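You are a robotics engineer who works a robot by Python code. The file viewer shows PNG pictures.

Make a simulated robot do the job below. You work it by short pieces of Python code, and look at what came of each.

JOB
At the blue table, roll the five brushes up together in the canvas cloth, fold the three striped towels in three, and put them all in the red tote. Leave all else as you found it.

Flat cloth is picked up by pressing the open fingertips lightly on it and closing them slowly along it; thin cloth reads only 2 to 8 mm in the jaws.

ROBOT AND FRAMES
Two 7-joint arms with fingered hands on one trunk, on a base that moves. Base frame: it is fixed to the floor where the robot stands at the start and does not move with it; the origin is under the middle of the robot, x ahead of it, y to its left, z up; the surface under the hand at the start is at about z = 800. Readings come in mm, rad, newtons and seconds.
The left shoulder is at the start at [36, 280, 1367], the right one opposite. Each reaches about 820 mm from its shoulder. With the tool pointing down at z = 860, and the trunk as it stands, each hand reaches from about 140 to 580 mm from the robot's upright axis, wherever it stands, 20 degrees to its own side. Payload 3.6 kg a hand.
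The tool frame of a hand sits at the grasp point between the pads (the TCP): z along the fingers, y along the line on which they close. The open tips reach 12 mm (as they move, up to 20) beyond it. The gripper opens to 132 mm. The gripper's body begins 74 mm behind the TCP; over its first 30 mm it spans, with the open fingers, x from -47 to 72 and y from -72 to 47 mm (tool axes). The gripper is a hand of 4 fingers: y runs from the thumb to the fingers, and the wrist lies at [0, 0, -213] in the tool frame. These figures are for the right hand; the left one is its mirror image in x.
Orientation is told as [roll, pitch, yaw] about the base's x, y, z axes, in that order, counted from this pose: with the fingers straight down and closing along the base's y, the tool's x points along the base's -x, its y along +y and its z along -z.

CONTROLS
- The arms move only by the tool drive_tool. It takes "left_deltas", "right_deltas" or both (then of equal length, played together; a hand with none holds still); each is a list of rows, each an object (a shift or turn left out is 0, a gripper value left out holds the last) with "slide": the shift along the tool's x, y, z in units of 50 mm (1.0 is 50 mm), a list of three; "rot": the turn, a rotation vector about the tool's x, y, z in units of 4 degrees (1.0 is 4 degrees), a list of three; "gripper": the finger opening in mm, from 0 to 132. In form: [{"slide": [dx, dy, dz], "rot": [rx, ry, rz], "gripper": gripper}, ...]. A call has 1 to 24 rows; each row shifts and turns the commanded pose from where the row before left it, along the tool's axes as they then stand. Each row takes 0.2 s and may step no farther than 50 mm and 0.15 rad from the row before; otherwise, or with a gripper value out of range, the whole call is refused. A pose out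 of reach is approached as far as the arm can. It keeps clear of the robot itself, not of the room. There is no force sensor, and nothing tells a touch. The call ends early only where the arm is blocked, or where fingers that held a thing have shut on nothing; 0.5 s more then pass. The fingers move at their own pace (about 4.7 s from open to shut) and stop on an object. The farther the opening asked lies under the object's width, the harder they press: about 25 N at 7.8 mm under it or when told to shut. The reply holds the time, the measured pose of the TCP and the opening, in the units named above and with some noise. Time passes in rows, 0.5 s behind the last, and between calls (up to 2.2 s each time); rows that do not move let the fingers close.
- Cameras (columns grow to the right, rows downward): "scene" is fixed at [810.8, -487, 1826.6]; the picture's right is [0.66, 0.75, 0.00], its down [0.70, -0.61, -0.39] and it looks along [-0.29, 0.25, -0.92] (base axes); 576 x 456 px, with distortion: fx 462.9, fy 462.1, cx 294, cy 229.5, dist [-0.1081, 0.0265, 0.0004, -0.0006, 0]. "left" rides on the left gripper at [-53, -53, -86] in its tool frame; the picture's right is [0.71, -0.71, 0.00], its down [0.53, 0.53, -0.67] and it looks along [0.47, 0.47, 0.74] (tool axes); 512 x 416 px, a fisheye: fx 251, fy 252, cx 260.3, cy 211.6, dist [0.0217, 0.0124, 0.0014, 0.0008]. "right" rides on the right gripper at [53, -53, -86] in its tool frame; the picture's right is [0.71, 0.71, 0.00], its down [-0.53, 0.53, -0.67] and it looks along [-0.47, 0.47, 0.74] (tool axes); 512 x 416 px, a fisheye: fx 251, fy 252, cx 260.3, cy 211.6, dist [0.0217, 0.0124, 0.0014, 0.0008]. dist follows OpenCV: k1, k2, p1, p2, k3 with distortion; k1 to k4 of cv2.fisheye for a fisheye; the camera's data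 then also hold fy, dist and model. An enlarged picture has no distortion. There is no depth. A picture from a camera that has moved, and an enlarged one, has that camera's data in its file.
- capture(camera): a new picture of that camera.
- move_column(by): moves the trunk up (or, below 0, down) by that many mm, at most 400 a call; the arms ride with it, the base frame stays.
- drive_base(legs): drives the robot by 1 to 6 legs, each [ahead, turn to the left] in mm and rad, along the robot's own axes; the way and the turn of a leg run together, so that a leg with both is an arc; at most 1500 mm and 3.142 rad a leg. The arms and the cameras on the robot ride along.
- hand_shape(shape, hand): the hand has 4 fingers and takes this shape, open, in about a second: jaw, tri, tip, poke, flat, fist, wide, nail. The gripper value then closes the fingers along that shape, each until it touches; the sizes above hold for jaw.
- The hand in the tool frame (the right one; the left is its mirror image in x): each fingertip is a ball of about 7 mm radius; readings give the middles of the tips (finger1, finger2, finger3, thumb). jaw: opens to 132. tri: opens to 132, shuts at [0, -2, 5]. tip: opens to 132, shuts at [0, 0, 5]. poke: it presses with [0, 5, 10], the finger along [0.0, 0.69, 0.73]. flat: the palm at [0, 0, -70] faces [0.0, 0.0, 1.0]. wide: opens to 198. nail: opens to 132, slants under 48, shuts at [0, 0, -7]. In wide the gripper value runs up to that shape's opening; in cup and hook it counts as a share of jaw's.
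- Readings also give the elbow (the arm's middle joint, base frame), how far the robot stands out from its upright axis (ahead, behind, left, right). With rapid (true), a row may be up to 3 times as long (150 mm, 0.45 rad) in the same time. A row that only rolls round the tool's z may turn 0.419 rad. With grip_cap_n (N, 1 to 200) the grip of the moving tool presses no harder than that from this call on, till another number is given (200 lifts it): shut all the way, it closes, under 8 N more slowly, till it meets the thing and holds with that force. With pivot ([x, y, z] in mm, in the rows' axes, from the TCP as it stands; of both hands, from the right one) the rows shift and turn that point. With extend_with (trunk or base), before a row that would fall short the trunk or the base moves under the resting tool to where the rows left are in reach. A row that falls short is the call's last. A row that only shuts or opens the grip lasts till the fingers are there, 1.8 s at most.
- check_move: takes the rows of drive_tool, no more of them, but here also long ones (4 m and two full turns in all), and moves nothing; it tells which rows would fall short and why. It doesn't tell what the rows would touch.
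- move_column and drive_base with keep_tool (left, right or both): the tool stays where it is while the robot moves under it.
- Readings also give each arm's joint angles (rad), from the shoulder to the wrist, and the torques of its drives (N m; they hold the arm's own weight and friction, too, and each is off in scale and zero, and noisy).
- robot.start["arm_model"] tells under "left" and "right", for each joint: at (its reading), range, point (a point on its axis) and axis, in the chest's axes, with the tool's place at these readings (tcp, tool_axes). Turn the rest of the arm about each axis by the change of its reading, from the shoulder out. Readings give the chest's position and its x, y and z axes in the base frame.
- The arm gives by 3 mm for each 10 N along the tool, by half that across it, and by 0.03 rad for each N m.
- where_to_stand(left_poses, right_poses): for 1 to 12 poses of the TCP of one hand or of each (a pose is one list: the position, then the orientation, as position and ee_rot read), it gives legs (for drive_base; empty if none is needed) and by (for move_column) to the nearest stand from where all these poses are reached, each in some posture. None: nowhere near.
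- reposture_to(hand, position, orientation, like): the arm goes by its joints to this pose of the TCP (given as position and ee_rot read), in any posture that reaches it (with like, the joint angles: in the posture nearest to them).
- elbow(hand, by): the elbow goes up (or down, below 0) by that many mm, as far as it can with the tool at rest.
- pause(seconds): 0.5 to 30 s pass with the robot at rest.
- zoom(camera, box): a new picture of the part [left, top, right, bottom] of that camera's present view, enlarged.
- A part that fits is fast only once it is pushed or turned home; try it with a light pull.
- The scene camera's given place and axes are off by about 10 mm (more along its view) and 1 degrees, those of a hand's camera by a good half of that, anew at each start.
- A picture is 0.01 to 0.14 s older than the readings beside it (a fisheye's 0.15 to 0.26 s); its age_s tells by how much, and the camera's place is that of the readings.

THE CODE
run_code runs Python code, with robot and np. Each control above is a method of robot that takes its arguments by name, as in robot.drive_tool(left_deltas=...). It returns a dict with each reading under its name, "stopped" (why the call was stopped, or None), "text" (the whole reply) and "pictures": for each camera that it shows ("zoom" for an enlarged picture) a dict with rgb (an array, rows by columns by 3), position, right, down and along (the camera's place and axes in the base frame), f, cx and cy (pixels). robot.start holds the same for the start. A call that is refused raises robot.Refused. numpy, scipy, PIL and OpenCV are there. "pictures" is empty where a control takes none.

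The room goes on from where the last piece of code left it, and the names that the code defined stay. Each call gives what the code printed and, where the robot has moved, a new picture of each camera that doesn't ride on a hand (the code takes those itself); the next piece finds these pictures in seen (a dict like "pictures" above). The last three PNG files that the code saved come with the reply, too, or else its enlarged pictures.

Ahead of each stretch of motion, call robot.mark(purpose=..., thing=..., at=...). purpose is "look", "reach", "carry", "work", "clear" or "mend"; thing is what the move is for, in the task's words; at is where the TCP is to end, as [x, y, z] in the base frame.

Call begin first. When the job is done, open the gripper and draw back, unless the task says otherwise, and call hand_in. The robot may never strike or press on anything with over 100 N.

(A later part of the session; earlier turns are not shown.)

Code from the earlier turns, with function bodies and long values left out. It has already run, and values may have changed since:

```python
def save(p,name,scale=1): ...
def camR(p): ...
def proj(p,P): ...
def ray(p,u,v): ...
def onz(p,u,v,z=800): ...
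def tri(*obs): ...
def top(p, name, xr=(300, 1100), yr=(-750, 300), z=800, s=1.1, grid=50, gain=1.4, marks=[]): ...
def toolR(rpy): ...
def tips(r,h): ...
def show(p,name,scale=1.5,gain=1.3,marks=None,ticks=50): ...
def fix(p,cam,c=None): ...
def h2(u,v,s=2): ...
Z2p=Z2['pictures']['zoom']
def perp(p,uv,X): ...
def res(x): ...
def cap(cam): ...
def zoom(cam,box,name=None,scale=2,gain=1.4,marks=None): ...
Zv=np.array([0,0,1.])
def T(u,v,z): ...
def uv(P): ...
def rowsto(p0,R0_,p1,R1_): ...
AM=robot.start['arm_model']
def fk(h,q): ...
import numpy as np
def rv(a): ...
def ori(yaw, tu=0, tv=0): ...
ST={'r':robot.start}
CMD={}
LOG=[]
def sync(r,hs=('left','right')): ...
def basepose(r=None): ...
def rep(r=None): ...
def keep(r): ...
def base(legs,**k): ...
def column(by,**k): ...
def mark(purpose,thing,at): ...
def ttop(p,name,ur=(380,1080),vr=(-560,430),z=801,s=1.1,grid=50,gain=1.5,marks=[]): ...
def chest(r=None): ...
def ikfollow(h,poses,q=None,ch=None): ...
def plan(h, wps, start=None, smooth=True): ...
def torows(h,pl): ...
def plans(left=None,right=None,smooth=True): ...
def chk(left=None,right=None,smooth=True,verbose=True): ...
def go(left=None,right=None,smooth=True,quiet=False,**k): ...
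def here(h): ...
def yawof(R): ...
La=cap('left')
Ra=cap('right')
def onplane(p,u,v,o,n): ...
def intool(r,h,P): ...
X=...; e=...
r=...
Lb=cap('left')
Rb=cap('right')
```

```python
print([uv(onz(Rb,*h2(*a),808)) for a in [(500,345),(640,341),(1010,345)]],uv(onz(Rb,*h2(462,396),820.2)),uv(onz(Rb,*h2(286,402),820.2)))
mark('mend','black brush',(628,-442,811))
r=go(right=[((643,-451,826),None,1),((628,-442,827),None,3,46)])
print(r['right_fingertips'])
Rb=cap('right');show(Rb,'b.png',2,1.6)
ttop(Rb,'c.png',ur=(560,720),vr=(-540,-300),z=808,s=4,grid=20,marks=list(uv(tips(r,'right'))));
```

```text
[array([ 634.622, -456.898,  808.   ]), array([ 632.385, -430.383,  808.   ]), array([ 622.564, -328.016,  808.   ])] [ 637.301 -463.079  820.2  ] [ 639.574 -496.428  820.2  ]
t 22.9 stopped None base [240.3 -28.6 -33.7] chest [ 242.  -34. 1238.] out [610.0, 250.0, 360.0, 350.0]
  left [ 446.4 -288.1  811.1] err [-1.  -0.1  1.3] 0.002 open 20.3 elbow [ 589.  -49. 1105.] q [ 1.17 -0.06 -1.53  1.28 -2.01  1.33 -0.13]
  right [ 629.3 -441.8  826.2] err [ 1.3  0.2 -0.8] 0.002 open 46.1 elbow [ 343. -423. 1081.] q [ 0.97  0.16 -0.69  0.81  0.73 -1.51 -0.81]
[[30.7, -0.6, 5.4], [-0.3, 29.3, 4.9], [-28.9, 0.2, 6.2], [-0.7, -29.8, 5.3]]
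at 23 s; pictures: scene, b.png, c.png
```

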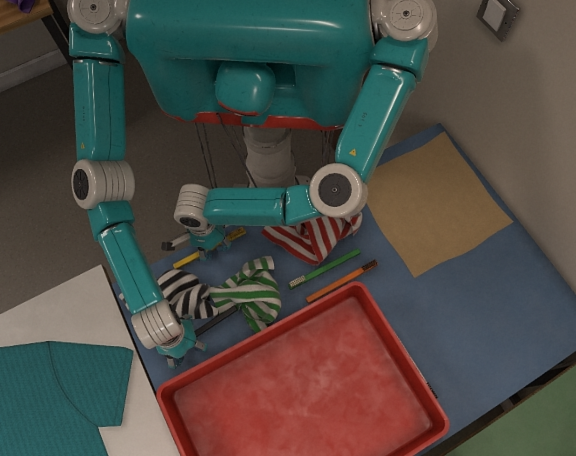

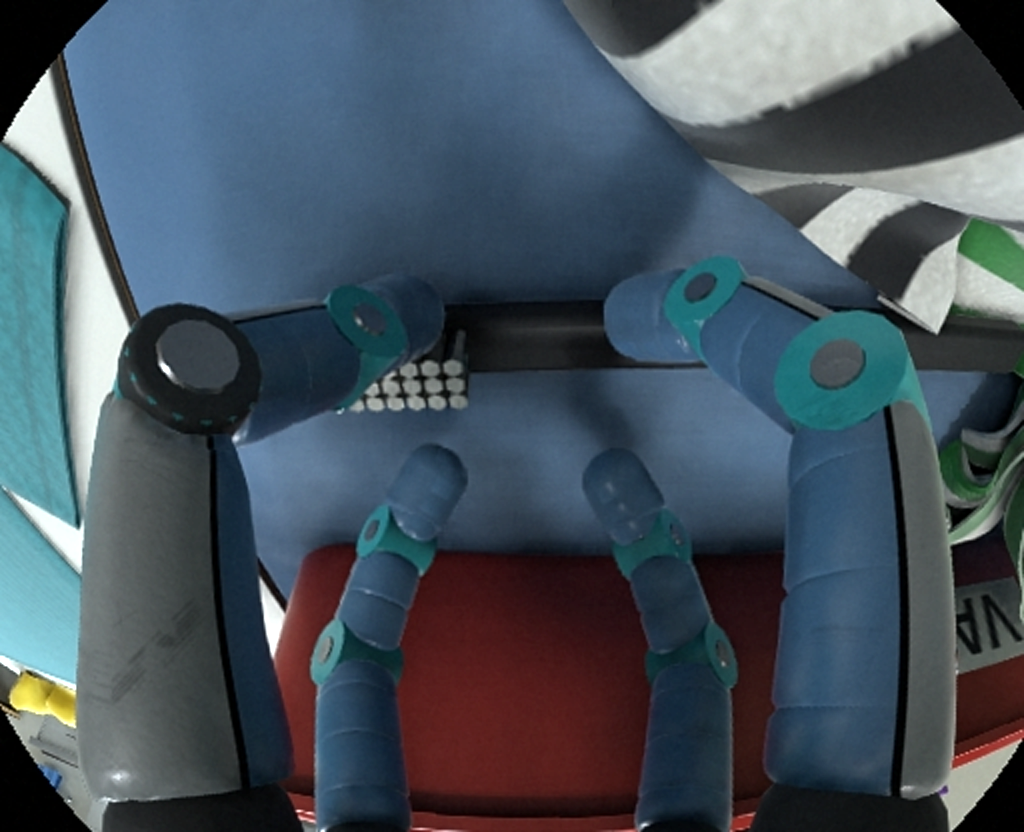

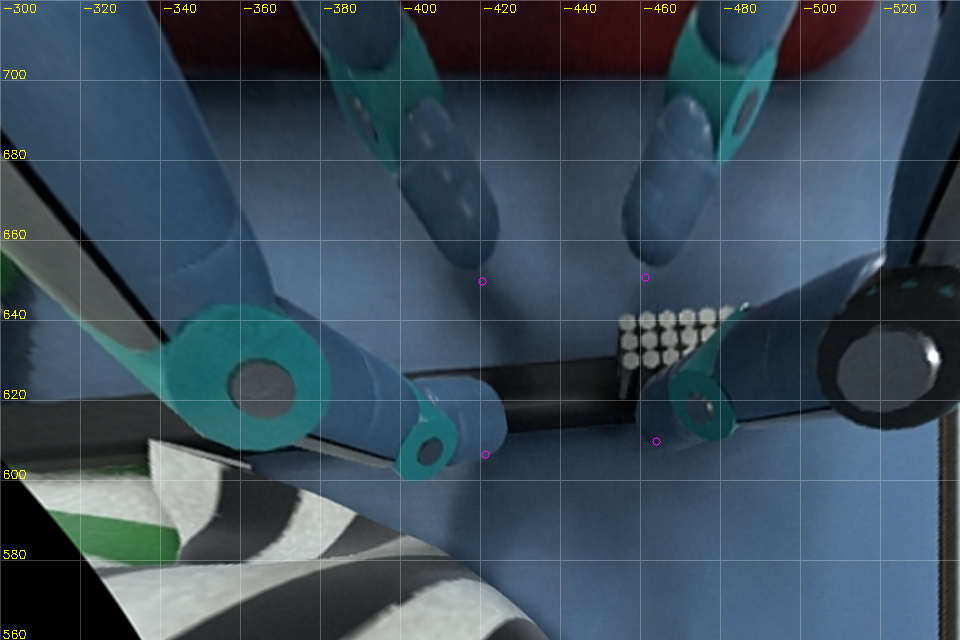

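```python
r=go(right=[((621.5,-433,820),ori(-40.5),2),((621.5,-433,812),None,2)])
print(r['right_fingertips'],r['right_joint torques'])
r=go(right=[(None,None,1,0)])
print(r['right_fingertips'],r['right_joint torques'],uv(tips(r,'right')))
Rb=cap('right');show(Rb,'b.png',2,1.6)
```

```text
t 24.3 stopped None base [240.3 -28.6 -33.7] chest [ 241.  -34. 1239.] out [600.0, 250.0, 360.0, 350.0]
  left [ 446.3 -287.9  811.1] err [-1.1  0.1  1.3] 0.002 open 20.3 elbow [ 588.  -49. 1105.] q [ 1.17 -0.06 -1.53  1.28 -2.01  1.33 -0.13]
  right [ 622.8 -433.2  815.4] err [ 1.3 -0.2  3.4] 0.006 open 47.0 elbow [ 336. -423. 1072.] q [ 0.94  0.17 -0.71  0.84  0.73 -1.5  -0.83]
[[30.7, -0.6, 5.4], [-0.3, 29.3, 4.9], [-29.2, -0.1, 5.0], [-0.7, -29.8, 5.3]] [11.22, -0.83, 2.76, 1.32, -0.05, 0.32, 0.06]
t 26.6 stopped None base [240.3 -28.6 -33.7] chest [ 241.  -34. 1239.] out [590.0, 260.0, 360.0, 350.0]
  left [ 446.3 -287.9  811.1] err [-1.1  0.1  1.3] 0.002 open 20.2 elbow [ 589.  -49. 1105.] q [ 1.17 -0.06 -1.53  1.28 -2.01  1.33 -0.13]
  right [ 622.8 -434.   814.1] err [ 1.3 -1.   2.1] 0.004 open 24.3 elbow [ 336. -423. 1072.] q [ 0.94  0.17 -0.71  0.84  0.73 -1.5  -0.83]
[[16.8, 0.0, 3.8], [-0.6, 15.2, 3.8], [-15.3, -0.1, 4.0], [-0.3, -15.4, 4.3]] [11.22, -0.67, 2.97, 2.61, 0.26, 0.26, 0.15] [[ 610.086 -423.024  810.3  ]
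 [ 633.19  -422.852  810.3  ]
 [ 634.352 -444.038  810.1  ]
 [ 613.003 -445.851  809.8  ]]
at 27 s; pictures: scene, b.png
```

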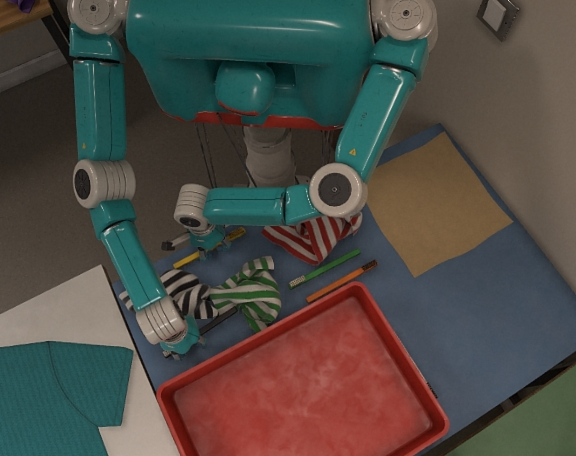

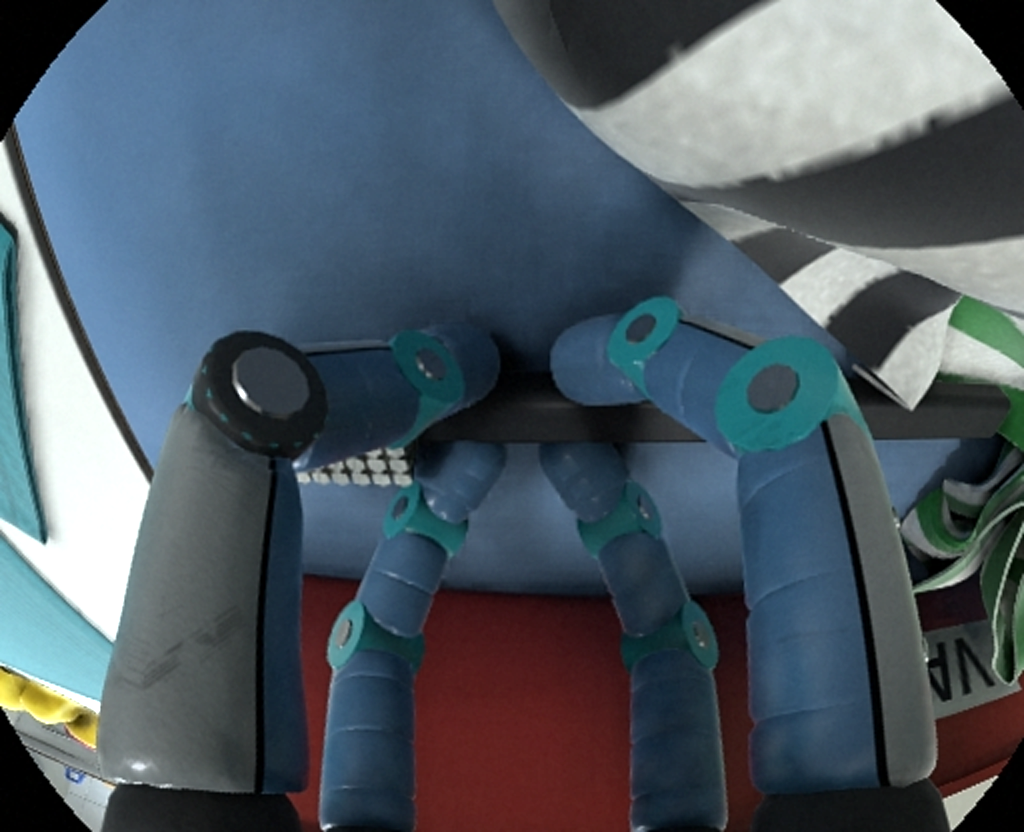

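```python
def turned(dphi,r=None,ahead=0,dz=0):
    r=r or ST['r'];cp,cR=chest(r);x,y,a=r['robot x, y, heading'];c=np.array([x+52*np.cos(a),y+52*np.sin(a),0]);M=rv([0,0,np.radians(dphi)])
    sh=ahead*np.array([np.cos(a+np.radians(dphi)),np.sin(a+np.radians(dphi)),0])+dz*Zv
    f=lambda p:c+M@(p-c)+sh
    return (f(cp),M@cR),f,M
def sim(h,wps,ch,start,q):
    pl=plan(h,wps,start=start);f=ikfollow(h,[(a,b) for a,b,c in pl],q=q,ch=ch);i=0
    for w in wps:
        i+=w[2];print('   ',h,w[0],'q',np.round(f[i-1][0],2),'elbow',np.round(f[i-1][1]),'err',round(f[i-1][2],1))
    return f[-1][0],list(pl[-1][:2])
ql=ikfollow('left',[(T(447,-288,z),CMD['left'][1]) for z in (850,900)])[-1][0]
qr=ikfollow('right',[(T(622,-433,z),CMD['right'][1]) for z in (850,900,930)])[-1][0]
for phi in (15,25,35):
    ch,f,M=turned(phi+33.7);print('phi',phi,uv(ch[0]))
    sim('left',[((558,257,870),ori(-45),10),((558,257,815),None,4),((455,315,870),ori(-45),6),((455,315,815),None,4),((600,315,850),None,4),((735,315,815),ori(-45,20),6)],ch,[f(T(447,-288,900)),M@CMD['left'][1]],ql)
    sim('right',[((572,235,870),ori(135),14),((572,235,815),None,4)],ch,[f(T(622,-433,930)),M@CMD['right'][1]],qr)
```

```text
phi 15 [ 237.796  -73.871 1238.8  ]
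    left (558, 257, 870) q [ 1.15  0.97 -1.53  1.9  -1.86  1.19 -1.4 ] elbow [ 382.  456. 1199.] err 0.0
    left (558, 257, 815) q [ 1.07  0.89 -1.57  1.78 -1.94  1.11 -1.42] elbow [ 386.  444. 1166.] err 0.0
    left (455, 315, 870) q [ 1.04  1.3  -1.59  2.21 -1.99  1.09 -1.39] elbow [ 291.  505. 1227.] err 0.0
    left (455, 315, 815) q [ 0.95  1.2  -1.63  2.08 -2.1   1.02 -1.38] elbow [ 301.  497. 1192.] err 0.0
    left (600, 315, 850) q [ 1.14  0.96 -1.54  1.63 -1.76  1.11 -1.67] elbow [ 383.  454. 1195.] err 0.0
    left (735, 315, 815) q [ 1.1   0.72 -1.49  1.19 -1.93  0.79 -1.76] elbow [ 422.  404. 1150.] err 0.0
    right (572, 235, 870) q [ 1.45 -0.4  -1.19  0.22  1.22 -1.3  -2.61] elbow [ 506.  -75. 1174.] err 110.8
    right (572, 235, 815) q [ 1.34 -0.38 -1.34  0.25  1.27 -1.19 -2.63] elbow [ 507.  -87. 1145.] err 120.7
phi 25 [ 241.355  -81.577 1238.8  ]
    left (558, 257, 870) q [ 1.21  0.76 -1.5   1.7  -1.81  1.23 -1.57] elbow [ 347.  427. 1185.] err 0.0
    left (558, 257, 815) q [ 1.13  0.69 -1.55  1.58 -1.88  1.15 -1.6 ] elbow [ 350.  414. 1153.] err 0.0
    left (455, 315, 870) q [ 1.11  1.1  -1.55  2.04 -1.91  1.15 -1.56] elbow [ 255.  482. 1209.] err 0.0
    left (455, 315, 815) q [ 1.03  1.02 -1.6   1.92 -2.    1.08 -1.56] elbow [ 262.  473. 1175.] err 0.0
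    left (600, 315, 850) q [ 1.2   0.72 -1.5   1.39 -1.72  1.18 -1.85] elbow [ 355.  419. 1177.] err 0.0
    left (735, 315, 815) q [ 1.15  0.41 -1.43  0.84 -1.81  0.82 -2.07] elbow [ 400.  347. 1134.] err 0.0
    right (572, 235, 870) q [ 1.39 -0.4  -1.02  0.22  1.06 -1.33 -2.57] elbow [ 508.  -39. 1166.] err 43.4
    right (572, 235, 815) q [ 1.3  -0.37 -1.24  0.29  1.19 -1.21 -2.56] elbow [ 512.  -51. 1140.] err 41.1
phi 35 [ 246.198  -88.548 1238.8  ]
    left (558, 257, 870) q [ 1.26  0.54 -1.49  1.49 -1.78  1.26 -1.75] elbow [ 318.  390. 1176.] err 0.0
    left (558, 257, 815) q [ 1.18  0.47 -1.53  1.36 -1.83  1.18 -1.79] elbow [ 320.  374. 1144.] err 0.0
    left (455, 315, 870) q [ 1.18  0.89 -1.53  1.85 -1.85  1.2  -1.72] elbow [ 225.  450. 1194.] err 0.0
    left (455, 315, 815) q [ 1.1   0.82 -1.57  1.73 -1.93  1.12 -1.74] elbow [ 231.  439. 1162.] err 0.0
    left (600, 315, 850) q [ 1.25  0.45 -1.48  1.11 -1.7   1.22 -2.05] elbow [ 335.  370. 1165.] err 0.0
    left (735, 315, 815) q [ 1.26 -0.17 -1.29  0.03 -1.51  0.83 -2.78] elbow [ 405.  195. 1132.] err 65.0
    right (572, 235, 870) q [ 1.17 -0.12 -1.04  0.83  0.96 -1.51 -2.24] elbow [ 582.  -52. 1117.] err 0.0
    right (572, 235, 815) q [ 1.14 -0.22 -1.08  0.58  0.94 -1.35 -2.34] elbow [ 552.  -43. 1107.] err 0.0
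at 27 s; pictures: none, as the robot has not moved
```

```python
def swivel(h,q,ch,target,dirn,steps=60,step=.04):
    # walk along the self-motion; dirn -1 lowers the elbow
    out=[];rg=np.array(AM[h]['range']);q=ikfollow(h,[target],q=q,ch=ch)[-1][0];prev=None
    for i in range(steps):
        x,Rx,P,A=fk(h,q);J=np.r_[np.cross(A,x-P).T/300,A.T];n=np.linalg.svd(J)[2][-1]
        if prev is None:
            if (fk(h,q+.01*n)[2][3][2]-P[3][2])*dirn<0:n=-n
        elif n@prev<0:n=-n
        prev=n;q2=q+step*n
        if np.any(q2<rg[:,0]+.05) or np.any(q2>rg[:,1]-.05): break
        q,e,er=ikfollow(h,[target],q=q2,ch=ch)[-1];out.append((q,e))
    return out
# does the real arm follow the least-motion model?
for a,b in zip(LOG[3:],LOG[4:]):
    for h in ('left','right'):
        if np.linalg.norm(np.array(a[h+'_position'])-b[h+'_position'])>8:
            ps=[(np.array(a[h+'_position'])*(1-s)+s*np.array(b[h+'_position']),toolR(b[h+'_ee_rot'])) for s in (.25,.5,.75,1)]
            print(h,np.round(ikfollow(h,ps,q=a[h+'_joint angles'],ch=chest(b))[-1][1]),np.round(uv(b[h+'_elbow'])))
for phi,dz in ((10,0),(25,0),(25,80)):
    ch,f,M=turned(phi+33.7,dz=dz);print('phi',phi,'dz',dz)
    for P,Rm in [((558,257,815),ori(-45)),((558,257,900),ori(-45)),((455,315,815),ori(0)),((455,315,900),ori(0)),((600,315,850),ori(0)),((735,315,815),ori(0,20))]:
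        pl=plan('left',[(P,Rm,12)],start=[f(T(447,-288,900)),M@CMD['left'][1]]);q=ikfollow('left',[(a,b) for a,b,c in pl],q=ql,ch=ch)[-1][0]
        o=swivel('left',q,ch,(T(*P),Rm),-1,steps=80,step=.06)
        ok=[a for a in o if a[1][1]<325]
        print(P,'first ok',(np.round(ok[0][0],2),np.round(ok[0][1])) if ok else None,'last',(np.round(o[-1][0][5],2),np.round(o[-1][1])) if o else None)
```

```text
left [ 588.  -48. 1105.] [ 589.  -49. 1106.]
right [ 373. -399. 1108.] [ 371. -402. 1105.]
right [ 344. -423. 1082.] [ 343. -423. 1081.]
right [ 337. -421. 1073.] [ 336. -423. 1072.]
phi 10 dz 0
(558, 257, 815) first ok (array([ 0.22,  0.34, -0.29,  1.84, -2.73,  1.91, -2.09]), array([285., 320., 956.])) last (np.float64(1.94), array([283., 305., 950.]))
(558, 257, 900) first ok None last (np.float64(1.95), array([ 327.,  408., 1024.]))
(455, 315, 815) first ok (array([-0.11,  0.39, -0.08,  2.12, -2.74,  1.94, -1.5 ]), array([177., 324., 949.])) last (np.float64(1.95), array([177., 316., 946.]))
(455, 315, 900) first ok None last (np.float64(1.93), array([ 210.,  443., 1029.]))
(600, 315, 850) first ok None last (np.float64(1.95), array([324., 348., 981.]))
(735, 315, 815) first ok (array([ 0.5 ,  0.33, -0.19,  1.31, -2.75,  1.39, -1.51]), array([373., 321., 994.])) last (np.float64(1.41), array([374., 308., 989.]))
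phi 25 dz 0
(558, 257, 815) first ok (array([ 0.53,  0.33, -0.59,  1.56, -2.57,  1.78, -2.07]), array([278., 324., 993.])) last (np.float64(1.87), array([275., 276., 970.]))
(558, 257, 900) first ok None last (np.float64(1.94), array([ 300.,  357., 1027.]))
(455, 315, 815) first ok (array([ 0.19,  0.4 , -0.33,  1.89, -2.68,  1.9 , -1.51]), array([174., 319., 959.])) last (np.float64(1.95), array([178., 287., 947.]))
(455, 315, 900) first ok None last (np.float64(1.93), array([ 195.,  409., 1028.]))
(600, 315, 850) first ok (array([ 0.64,  0.28, -0.39,  1.37, -2.63,  1.83, -1.5 ]), array([ 315.,  322., 1014.])) last (np.float64(1.88), array([ 318.,  292., 1001.]))
(735, 315, 815) first ok (array([ 0.93,  0.29, -0.8 ,  0.83, -2.32,  1.07, -1.45]), array([ 380.,  324., 1077.])) last (np.float64(1.22), array([ 377.,  274., 1045.]))
phi 25 dz 80
(558, 257, 815) first ok (array([ 0.54,  0.34, -0.76,  1.32, -2.53,  1.49, -2.06]), array([ 280.,  324., 1074.])) last (np.float64(1.6), array([ 270.,  276., 1048.]))
(558, 257, 900) first ok (array([ 0.53,  0.33, -0.59,  1.57, -2.56,  1.79, -2.06]), array([ 279.,  325., 1074.])) last (np.float64(1.88), array([ 276.,  277., 1051.]))
(455, 315, 815) first ok (array([ 0.18,  0.42, -0.44,  1.66, -2.69,  1.62, -1.51]), array([ 166.,  319., 1039.])) last (np.float64(1.67), array([ 167.,  288., 1026.]))
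(455, 315, 900) first ok (array([ 0.2 ,  0.4 , -0.32,  1.9 , -2.67,  1.92, -1.5 ]), array([ 175.,  320., 1040.])) last (np.float64(1.95), array([ 178.,  297., 1030.]))
(600, 315, 850) first ok (array([ 0.64,  0.3 , -0.54,  1.15, -2.57,  1.55, -1.49]), array([ 312.,  322., 1092.])) last (np.float64(1.62), array([ 312.,  290., 1076.]))
(735, 315, 815) first ok None last None
at 27 s; pictures: none, as the robot has not moved
```

```python
mark('carry','yellow and black brushes to the canvas',(557,239,813))
r=column(50)
print(r['left_fingertips'],r['right_fingertips'])
show(cap('left'),'a.png',1.5,1.8);show(cap('right'),'b.png',1.5,1.6)
zoom('scene',[110,170,400,400],'c.png');
```

```text
t 27.8 stopped None base [240.3 -28.6 -33.7] chest [ 241.  -34. 1288.] out [590.0, 260.0, 360.0, 350.0]
  left [ 447.  -287.9  858.5] err [0. 0. 0.] 0.000 open 20.3 elbow [ 590.  -63. 1185.] q [ 1.29 -0.06 -1.67  1.27 -1.86  1.2  -0.09]
  right [ 623.2 -433.1  860.3] err [0. 0. 0.] 0.000 open 23.6 elbow [ 336. -411. 1114.] q [ 0.91  0.12 -0.6   0.82  0.62 -1.52 -0.88]
[[-17.4, -0.2, 5.3], [-0.7, 16.5, 4.8], [14.2, 0.7, 4.0], [0.1, -14.3, 4.2]] [[16.8, 0.0, 3.8], [-0.6, 15.2, 3.8], [-15.3, -0.1, 4.0], [-0.3, -15.4, 4.3]]
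at 28 s; pictures: scene, a.png, b.png, c.png
```

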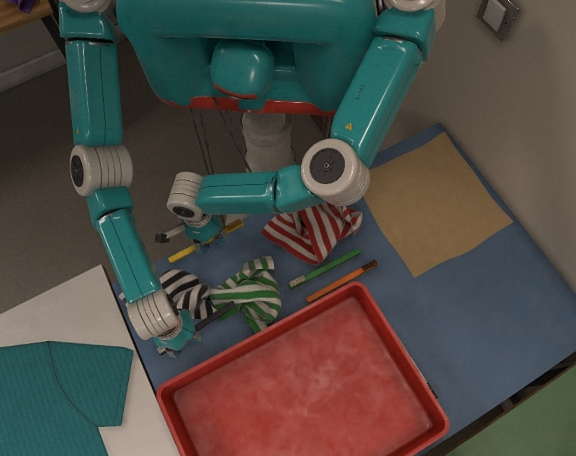

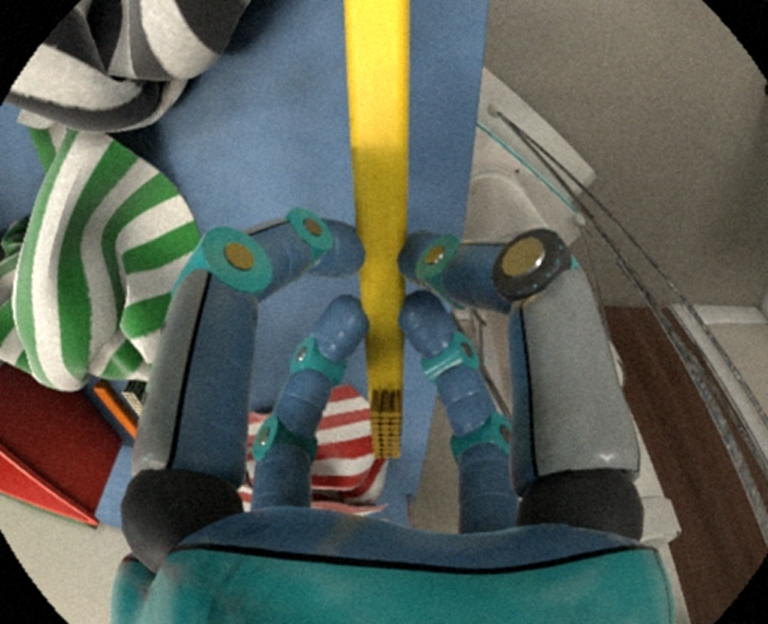

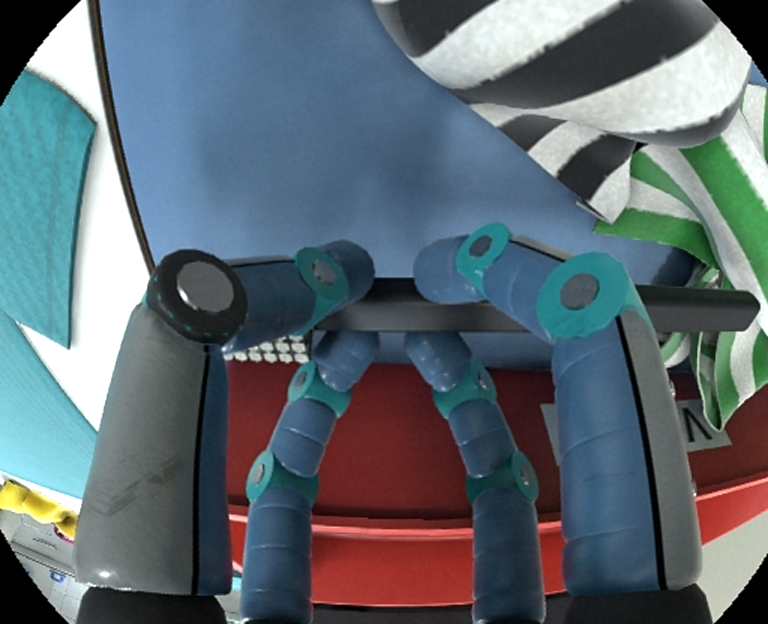

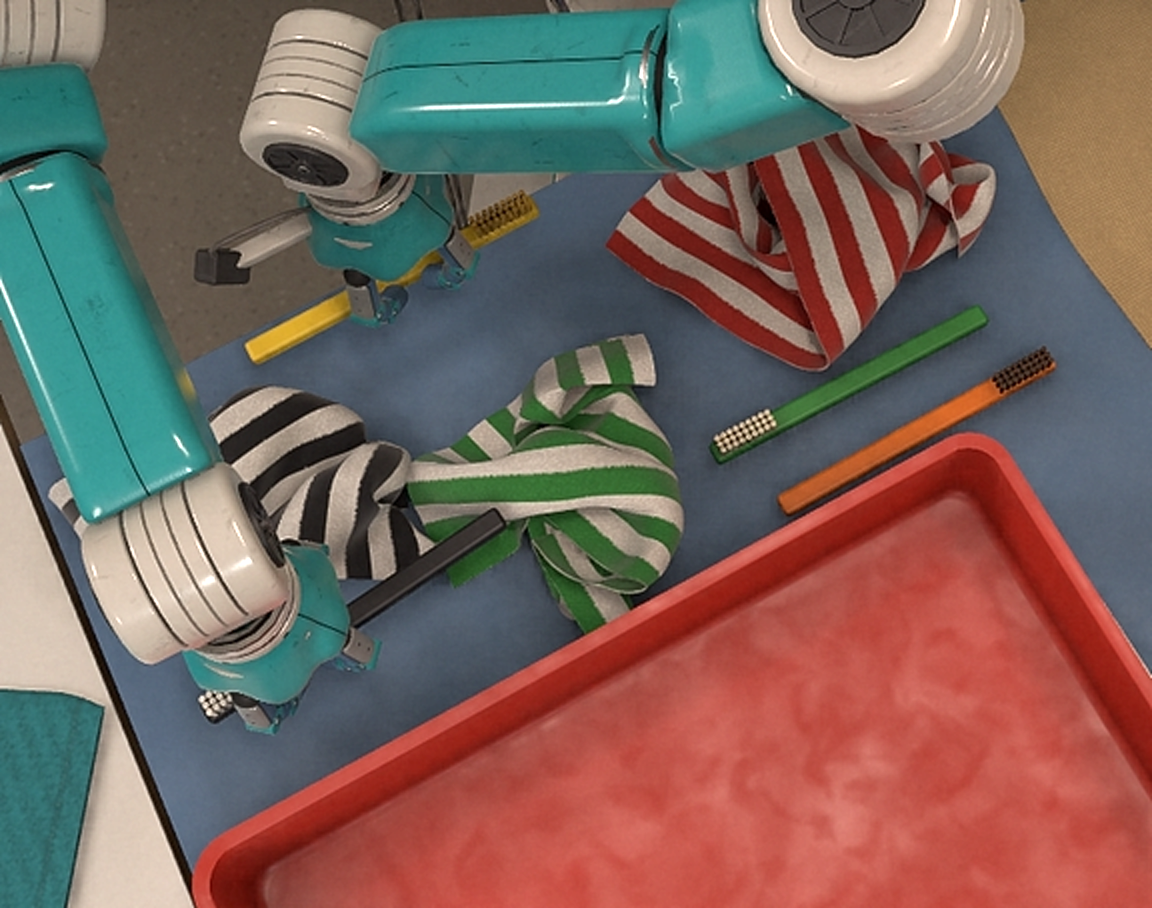

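```python
def rob(xy,z,r=None):
    r=r or ST['r'];x,y,a=r['robot x, y, heading'];return tuple(uv(np.array([x,y,0])+rv([0,0,a])@np.array([xy[0],xy[1],z])))
def sim(h,wps,ch=None,start=None,q=None):
    pl=plan(h,wps,start=start);f=ikfollow(h,[(a,b) for a,b,c in pl],q=q,ch=ch);i=0
    for w in wps:
        seg=f[i:i+w[2]];i+=w[2];print('   ',h,None if w[0] is None else np.round(w[0]),'q',np.round(f[i-1][0],2),'elbow',np.round(f[i-1][1]),'maxv',round(max(a[1][1] for a in seg)),'err',round(max(a[2] for a in seg),1))
    return f[-1][0],list(pl[-1][:2])
D=69.7;Mi=rv([0,0,-np.radians(D)])
ch,f,M=turned(D)
PL=rob((345,110),890);RL=Mi@ori(135,15)
PR=rob((470,-190),930);RR=Mi@ori(-45)
q1,s1=sim('left',[(PL,RL,14)]);q2,s2=sim('right',[(PR,RR,14)])
o=swivel('left',q1,chest(),s1,-1,steps=80,step=.06)
for q,e in o[::4]+o[-1:]: print(np.round(q,2),np.round(uv(f(T(*e)))))
qd=o[-3][0]
qq,ss=sim('left',[((557,239,845),ori(135),6),((557,239,813),None,3),((557,239,850),None,2),((420,280,880),ori(90,20),6),((455,318,815),ori(90,0),6),((600,318,860),ori(90,0),6)],ch,[f(s1[0]),M@s1[1]],qd)
qq,ss=sim('right',[((586,213,860),ori(-45),8),((586,213,816),None,3),((671,-5,860),ori(-45),8),((571,192,830),ori(135),12),((625,-35,816),ori(-45),12),((858,10,860),ori(45),12),((858,10,816),None,3)],ch,[f(s2[0]),M@s2[1]],q2)
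```

```text
left [ 588. -128.  890.] q [ 0.89  0.72 -1.41  2.07 -2.4   1.28  1.76] elbow [ 702.  174. 1151.] maxv 174 err 0.0
    right [ 526. -447.  930.] q [ 0.59  0.18 -0.3   1.54  0.39 -2.    0.35] elbow [ 255. -415. 1047.] maxv -415 err 0.0
[ 0.86  0.71 -1.38  2.07 -2.4   1.31  1.73] [ 207.  413. 1143.]
[ 0.73  0.68 -1.24  2.07 -2.44  1.4   1.62] [ 188.  400. 1113.]
[ 0.61  0.62 -1.1   2.07 -2.5   1.48  1.51] [ 172.  381. 1084.]
[ 0.5   0.56 -0.98  2.06 -2.56  1.57  1.4 ] [ 158.  356. 1057.]
[ 0.4   0.48 -0.86  2.06 -2.63  1.64  1.27] [ 147.  327. 1033.]
[ 0.3   0.38 -0.75  2.05 -2.72  1.71  1.14] [ 139.  294. 1013.]
[ 0.24  0.3  -0.68  2.05 -2.79  1.75  1.04] [ 135.  267. 1000.]
    left [557 239 845] q [ 0.65  0.13 -0.7   1.29 -2.62  1.67  0.96] elbow [ 270.  275. 1054.] maxv 287 err 0.0
    left [557 239 813] q [ 0.64  0.11 -0.72  1.19 -2.64  1.57  0.93] elbow [ 270.  268. 1050.] maxv 273 err 0.0
    left [557 239 850] q [ 0.66  0.14 -0.69  1.3  -2.62  1.69  0.97] elbow [ 270.  276. 1054.] maxv 276 err 0.0
    left [420 280 880] q [ 0.29  0.74 -0.77  2.11 -2.54  1.38  0.38] elbow [  72.  367. 1063.] maxv 367 err 0.0
    left [455 318 815] q [ 0.54  0.55 -0.86  1.56 -2.38  1.51  0.22] elbow [ 171.  362. 1065.] maxv 372 err 0.0
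    left [600 318 860] q [ 0.92  0.23 -0.84  0.94 -2.31  1.48  0.07] elbow [ 314.  317. 1120.] maxv 359 err 0.0
    right [586 213 860] q [ 0.84 -0.29 -0.47  0.8   0.23 -1.58  0.61] elbow [ 528.  -69. 1099.] maxv -69 err 0.0
    right [586 213 816] q [ 0.89 -0.32 -0.46  0.55  0.24 -1.38  0.58] elbow [ 523.  -57. 1111.] maxv -57 err 0.1
    right [671  -5 860] q [ 0.33  0.19 -0.41  1.71  0.32 -1.9   0.4 ] elbow [ 557. -262. 1005.] maxv -71 err 0.0
    right [571 192 830] q [ 0.98 -0.04 -1.16  0.91  0.89 -1.38 -2.21] elbow [ 589.  -87. 1116.] maxv -87 err 0.0
    right [625 -35 816] q [ 0.15  0.2  -0.49  1.78  0.25 -1.81  0.42] elbow [ 516. -300.  988.] maxv -93 err 0.0
    right [858  10 860] q [ 0.83  0.44 -0.62  0.91  0.81 -1.48 -1.36] elbow [ 686. -218. 1119.] maxv -218 err 0.0
    right [858  10 816] q [ 0.85  0.36 -0.64  0.7   0.79 -1.34 -1.43] elbow [ 675. -197. 1115.] maxv -197 err 0.0
at 28 s; pictures: none, as the robot has not moved
```

```python
PL=rob((365,110),890);PR=rob((530,-150),928)
Lw=[((450,-280,885),Mi@ori(40,0),2),(PL,RL,12)];Rw=[((615,-433,915),None,3),(PR,RR,11)]
print(yawof(CMD['left'][1]),yawof(Mi@ori(40)),yawof(RL))
Lw=[((450,-280,885),ori(-30),2),(PL,RL,12)]
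chk(Lw,Rw)
r=go(Lw,Rw)
def elbow(h,by):
    r=keep(robot.elbow(hand=h,by=float(by)));rep();return r
r=elbow('left',-150);print(r['text'])
```

```text
-43.979047040873 -29.699999999999996 64.30702719563628
left rows 14 max step 28.3 rot 0.140 model: q [ 0.94  0.71 -1.43  2.01 -2.35  1.23  1.73] elbow [ 708.  166. 1162.] max v 166 min z 1161 err 0.1
right rows 14 max step 23.5 rot 0.117 model: q [ 0.8   0.1  -0.31  1.16  0.39 -1.84  0.34] elbow [ 316. -409. 1091.] max v -409 min z 1091 err 0.0
['every row is in reach']
t 31.1 stopped None base [240.3 -28.6 -33.7] chest [ 241.  -34. 1289.] out [580.0, 260.0, 490.0, 350.0]
  left [ 604.8 -139.   889.8] err [-0.3  0.4 -0.2] 0.009 open 20.3 elbow [ 708.  168. 1163.] q [ 0.94  0.72 -1.43  2.01 -2.34  1.23  1.73]
  right [ 597.8 -447.4  929.2] err [-0.5 -0.2  1.2] 0.007 open 22.9 elbow [ 315. -409. 1090.] q [ 0.8   0.1  -0.31  1.17  0.38 -1.85  0.33]
t 32.9 stopped None base [240.3 -28.6 -33.7] chest [ 241.  -34. 1289.] out [580.0, 260.0, 440.0, 350.0]
  left [ 605.1 -138.9  889.6] err [ 0.   0.4 -0.4] 0.008 open 20.9 elbow [ 565.  190. 1014.] q [ 0.33  0.35 -0.71  1.99 -2.7   1.7   1.09]
  right [ 598.  -447.3  929.1] err [-0.3 -0.1  1.1] 0.009 open 22.9 elbow [ 314. -409. 1090.] q [ 0.8   0.1  -0.31  1.18  0.38 -1.85  0.33]
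time: 32.9
left_position: [561.2, -265.6, 889.6]
left_ee_rot: [-0.18, 0.185, 0.904]
left_opening: 20.9
left_shape: jaw
left_fingertips: [[-16.6, -0.7, 4.5], [-0.7, 16.5, 4.8], [14.2, 0.7, 4.0], [0.1, -14.3, 4.2]]
left_joint angles: [0.328, 0.354, -0.712, 1.993, -2.702, 1.703, 1.094]
left_joint torques: [7.82, 1.08, 2.97, 4.19, -0.34, -0.46, 0.1]
left_elbow: [593.0, 64.1, 1013.9]
right_position: [488.0, -565.3, 929.1]
right_ee_rot: [0.004, 0.002, -2.21]
right_opening: 22.9
right_shape: jaw
right_fingertips: [[16.8, 0.0, 3.8], [-0.6, 15.2, 3.8], [-15.3, -0.1, 4.0], [-0.3, -15.4, 4.3]]
right_joint angles: [0.796, 0.103, -0.311, 1.175, 0.384, -1.847, 0.326]
right_joint torques: [14.11, 0.12, 3.05, 4.35, -0.04, 0.01, 0.14]
right_elbow: [219.0, -467.1, 1090.0]
trunk travel left (down, up): [-566.0, 110.0]
robot x, y, heading: [228.6, -79.5, -0.804]
stands out: [580.0, 260.0, 440.0, 350.0]
chest position: [228.3, -84.6, 1288.9]
chest axes: [[0.6934, -0.7205, -0.004], [0.7205, 0.6934, -0.0001], [0.0028, -0.0028, 1.0]]
at 33 s; pictures: scene
```

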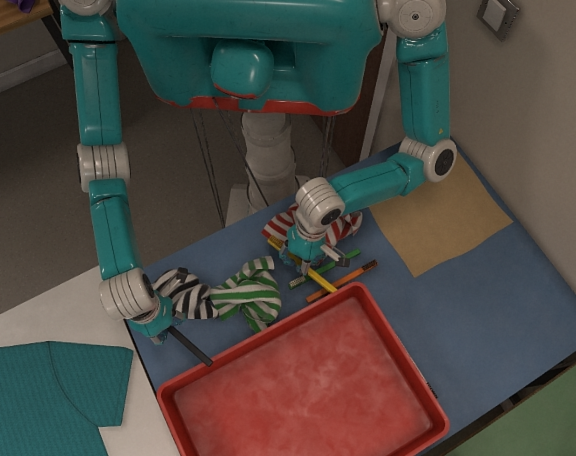

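```python
r=base([[0,69.7]])
S3=cap('scene');show(S3,'a.png',2,1.6,marks=np.r_[tips(r,'left'),tips(r,'right')])
Lc3=cap('left');Rc3=cap('right');show(Lc3,'b.png',2,1.8);show(Rc3,'c.png',2,1.4)
print(yawof(CMD['left'][1]),yawof(CMD['right'][1]))
```

```text
t 40.2 stopped stopped in leg 1: the robot was blocked (the scanner: something stands in an arm's way); the commanded pose is now the measured one base [239.6 -65.5   7.2] chest [ 242.  -67. 1289.] out [580.0, 260.0, 440.0, 350.0]
  left [586.5  91.9 889.6] err [0. 0. 0.] 0.000 open 20.3 elbow [ 341.  315. 1015.] q [ 0.33  0.36 -0.71  1.99 -2.7   1.7   1.09]
  right [ 782.3 -145.2  928.9] err [0. 0. 0.] 0.000 open 23.0 elbow [ 543. -302. 1090.] q [ 0.8   0.1  -0.31  1.17  0.38 -1.85  0.34]
105.10457125216719 -73.77285238767581
at 40 s; pictures: scene, a.png, b.png, c.png
```

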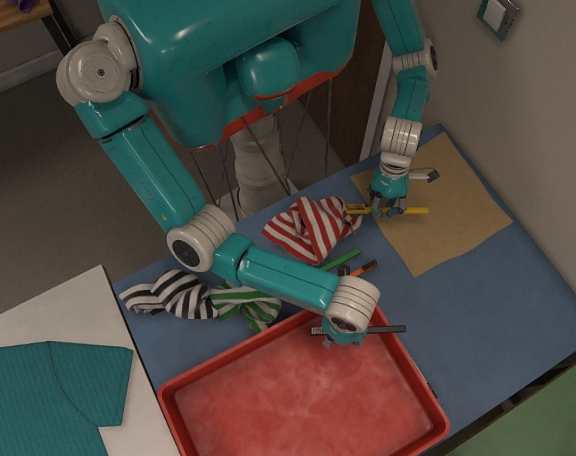

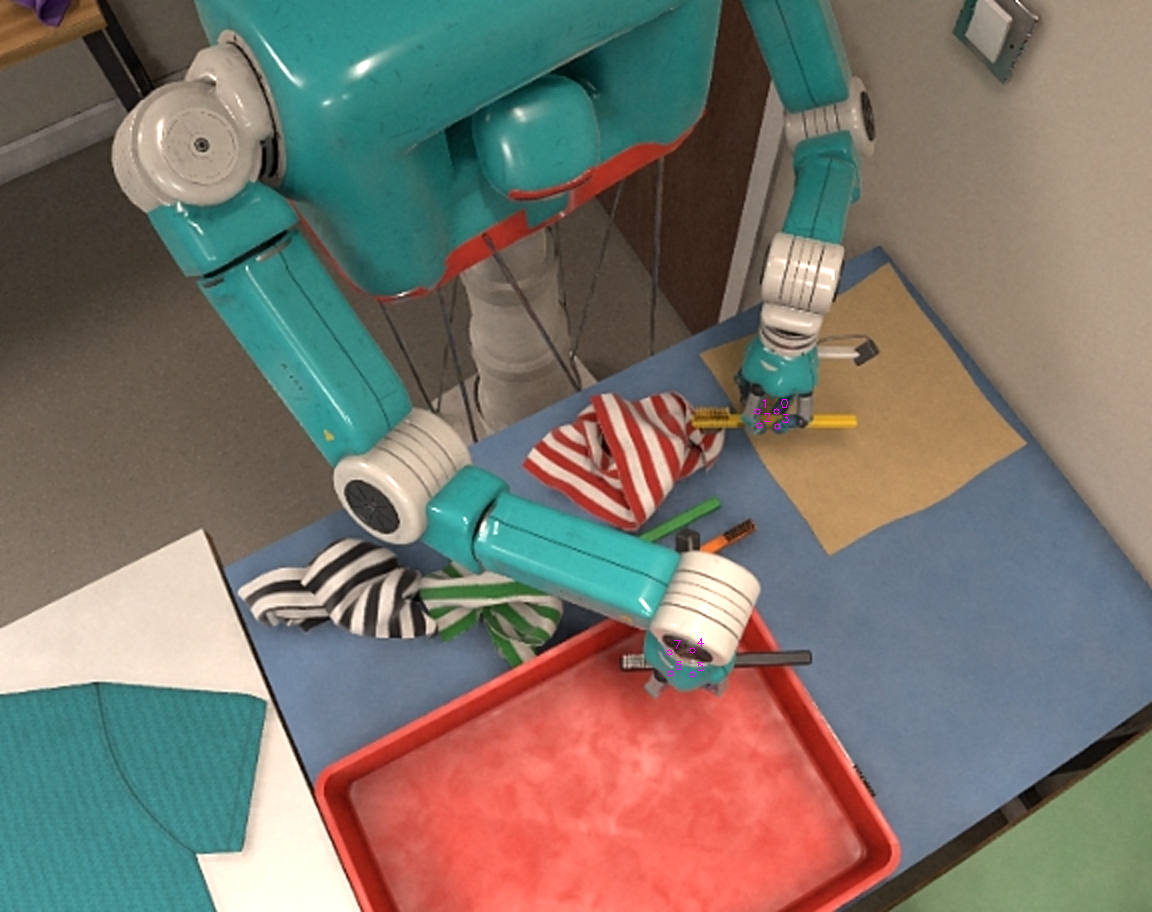

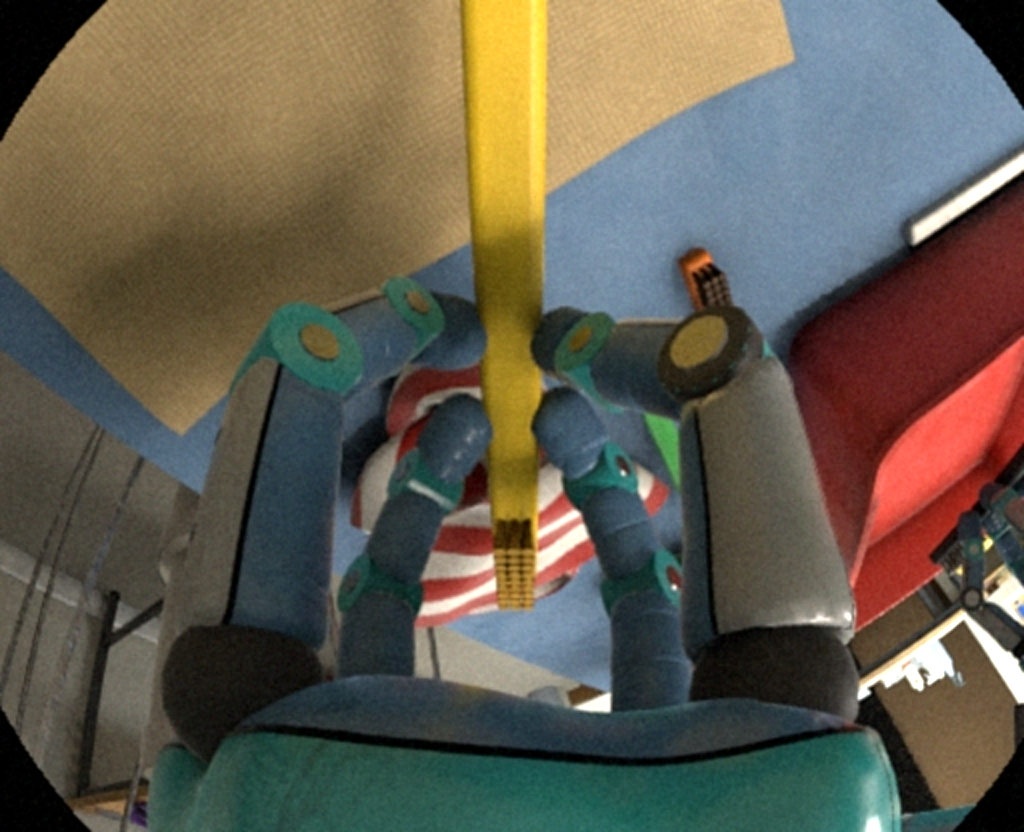

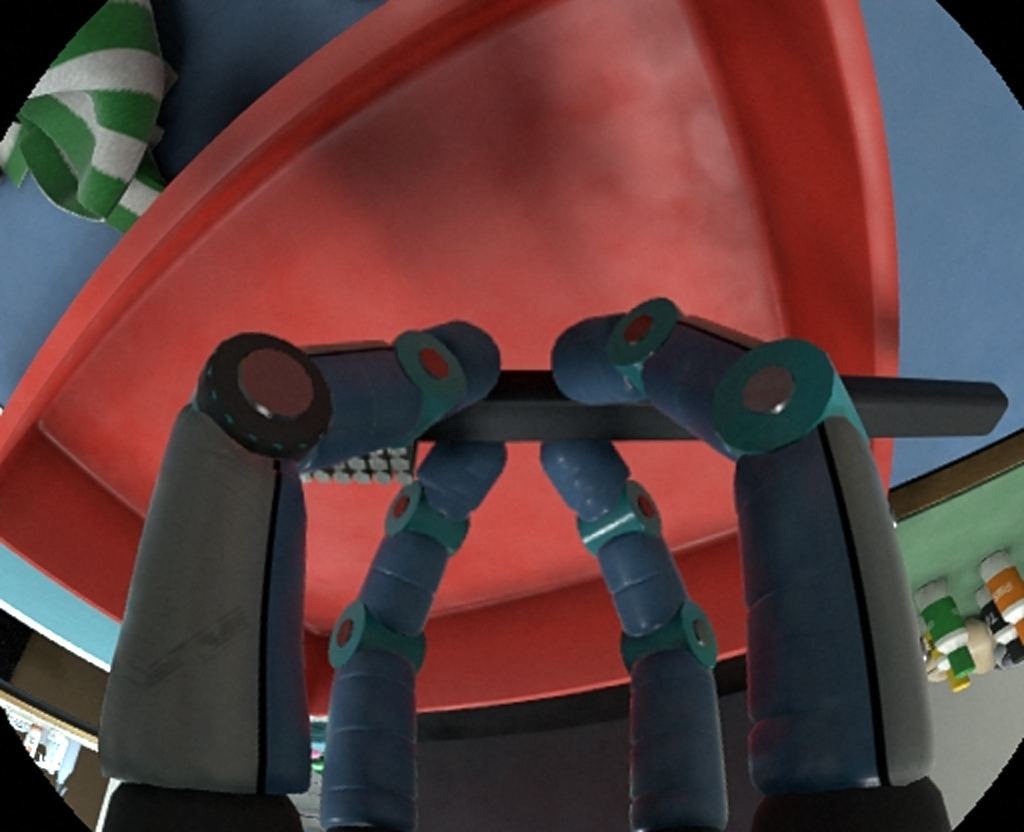

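```python
D=28.8;Mi=rv([0,0,-np.radians(D)]);ch,f,M=turned(D)
def unturn(P):
    x,y,a=ST['r']['robot x, y, heading'];c=np.array([x+52*np.cos(a),y+52*np.sin(a),0]);return tuple(uv(c+Mi@(T(*P)-c)))
PL=unturn((560,236,872));print(PL)
Lw=[(PL,Mi@ori(135,5),4)]
q1,s1=sim('left',Lw)
x_,y_,a_=r['robot x, y, heading'];cc=uv([x_+52*np.cos(a_),y_+52*np.sin(a_),0]);e=ikfollow('left',[s1],q=q1)[-1][1]
print('c',cc,'max elbow v in turn',cc[1]+np.linalg.norm((e-cc)[:2]))
r=go(Lw)
r=base([[0,D]])
S3=cap('scene');show(S3,'a.png',2,1.6,marks=np.r_[tips(r,'left'),tips(r,'right')])
Lc3=cap('left');Rc3=cap('right');ttop(Lc3,'b.png',ur=(400,800),vr=(-100,430),z=802,s=2);ttop(Rc3,'c.png',ur=(400,1000),vr=(-100,430),z=802,s=1.6)
print(yawof(CMD['left'][1]),yawof(CMD['right'][1]))
```

```text
(np.float64(668.8531791232216), np.float64(69.98937235433155), np.float64(872.0))
    left [669.  70. 872.] q [ 0.61  0.18 -0.69  1.47 -2.62  1.69  1.01] elbow [ 428.  259. 1049.] maxv 302 err 0.0
c [291.142 -58.983   0.   ] max elbow v in turn 286.97774943077223
t 41.5 stopped None base [239.5 -65.5   7.2] chest [ 242.  -67. 1289.] out [580.0, 260.0, 390.0, 350.0]
  left [668.5  69.9 872. ] err [-0.4 -0.1  0. ] 0.003 open 20.3 elbow [ 447.  282. 1071.] q [ 0.7   0.28 -0.84  1.48 -2.46  1.62  1.13]
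  right [ 781.9 -145.3  929. ] err [-0.4 -0.1  0.1] 0.002 open 23.0 elbow [ 543. -302. 1090.] q [ 0.8   0.1  -0.31  1.17  0.38 -1.85  0.34]
t 43.9 stopped None base [252.4 -88.6  35.9] chest [ 254.  -87. 1289.] out [580.0, 260.0, 400.0, 350.0]
  left [560.8 240.2 872.3] err [0. 0. 0.] 0.000 open 20.3 elbow [ 264.  319. 1070.] q [ 0.7   0.28 -0.84  1.48 -2.46  1.62  1.13]
  right [764.6 106.6 929. ] err [0. 0. 0.] 0.000 open 23.0 elbow [ 631. -146. 1091.] q [ 0.8   0.1  -0.31  1.17  0.38 -1.85  0.34]
134.89837659897 -44.89577951308232
at 44 s; pictures: scene, a.png, b.png, c.png
```

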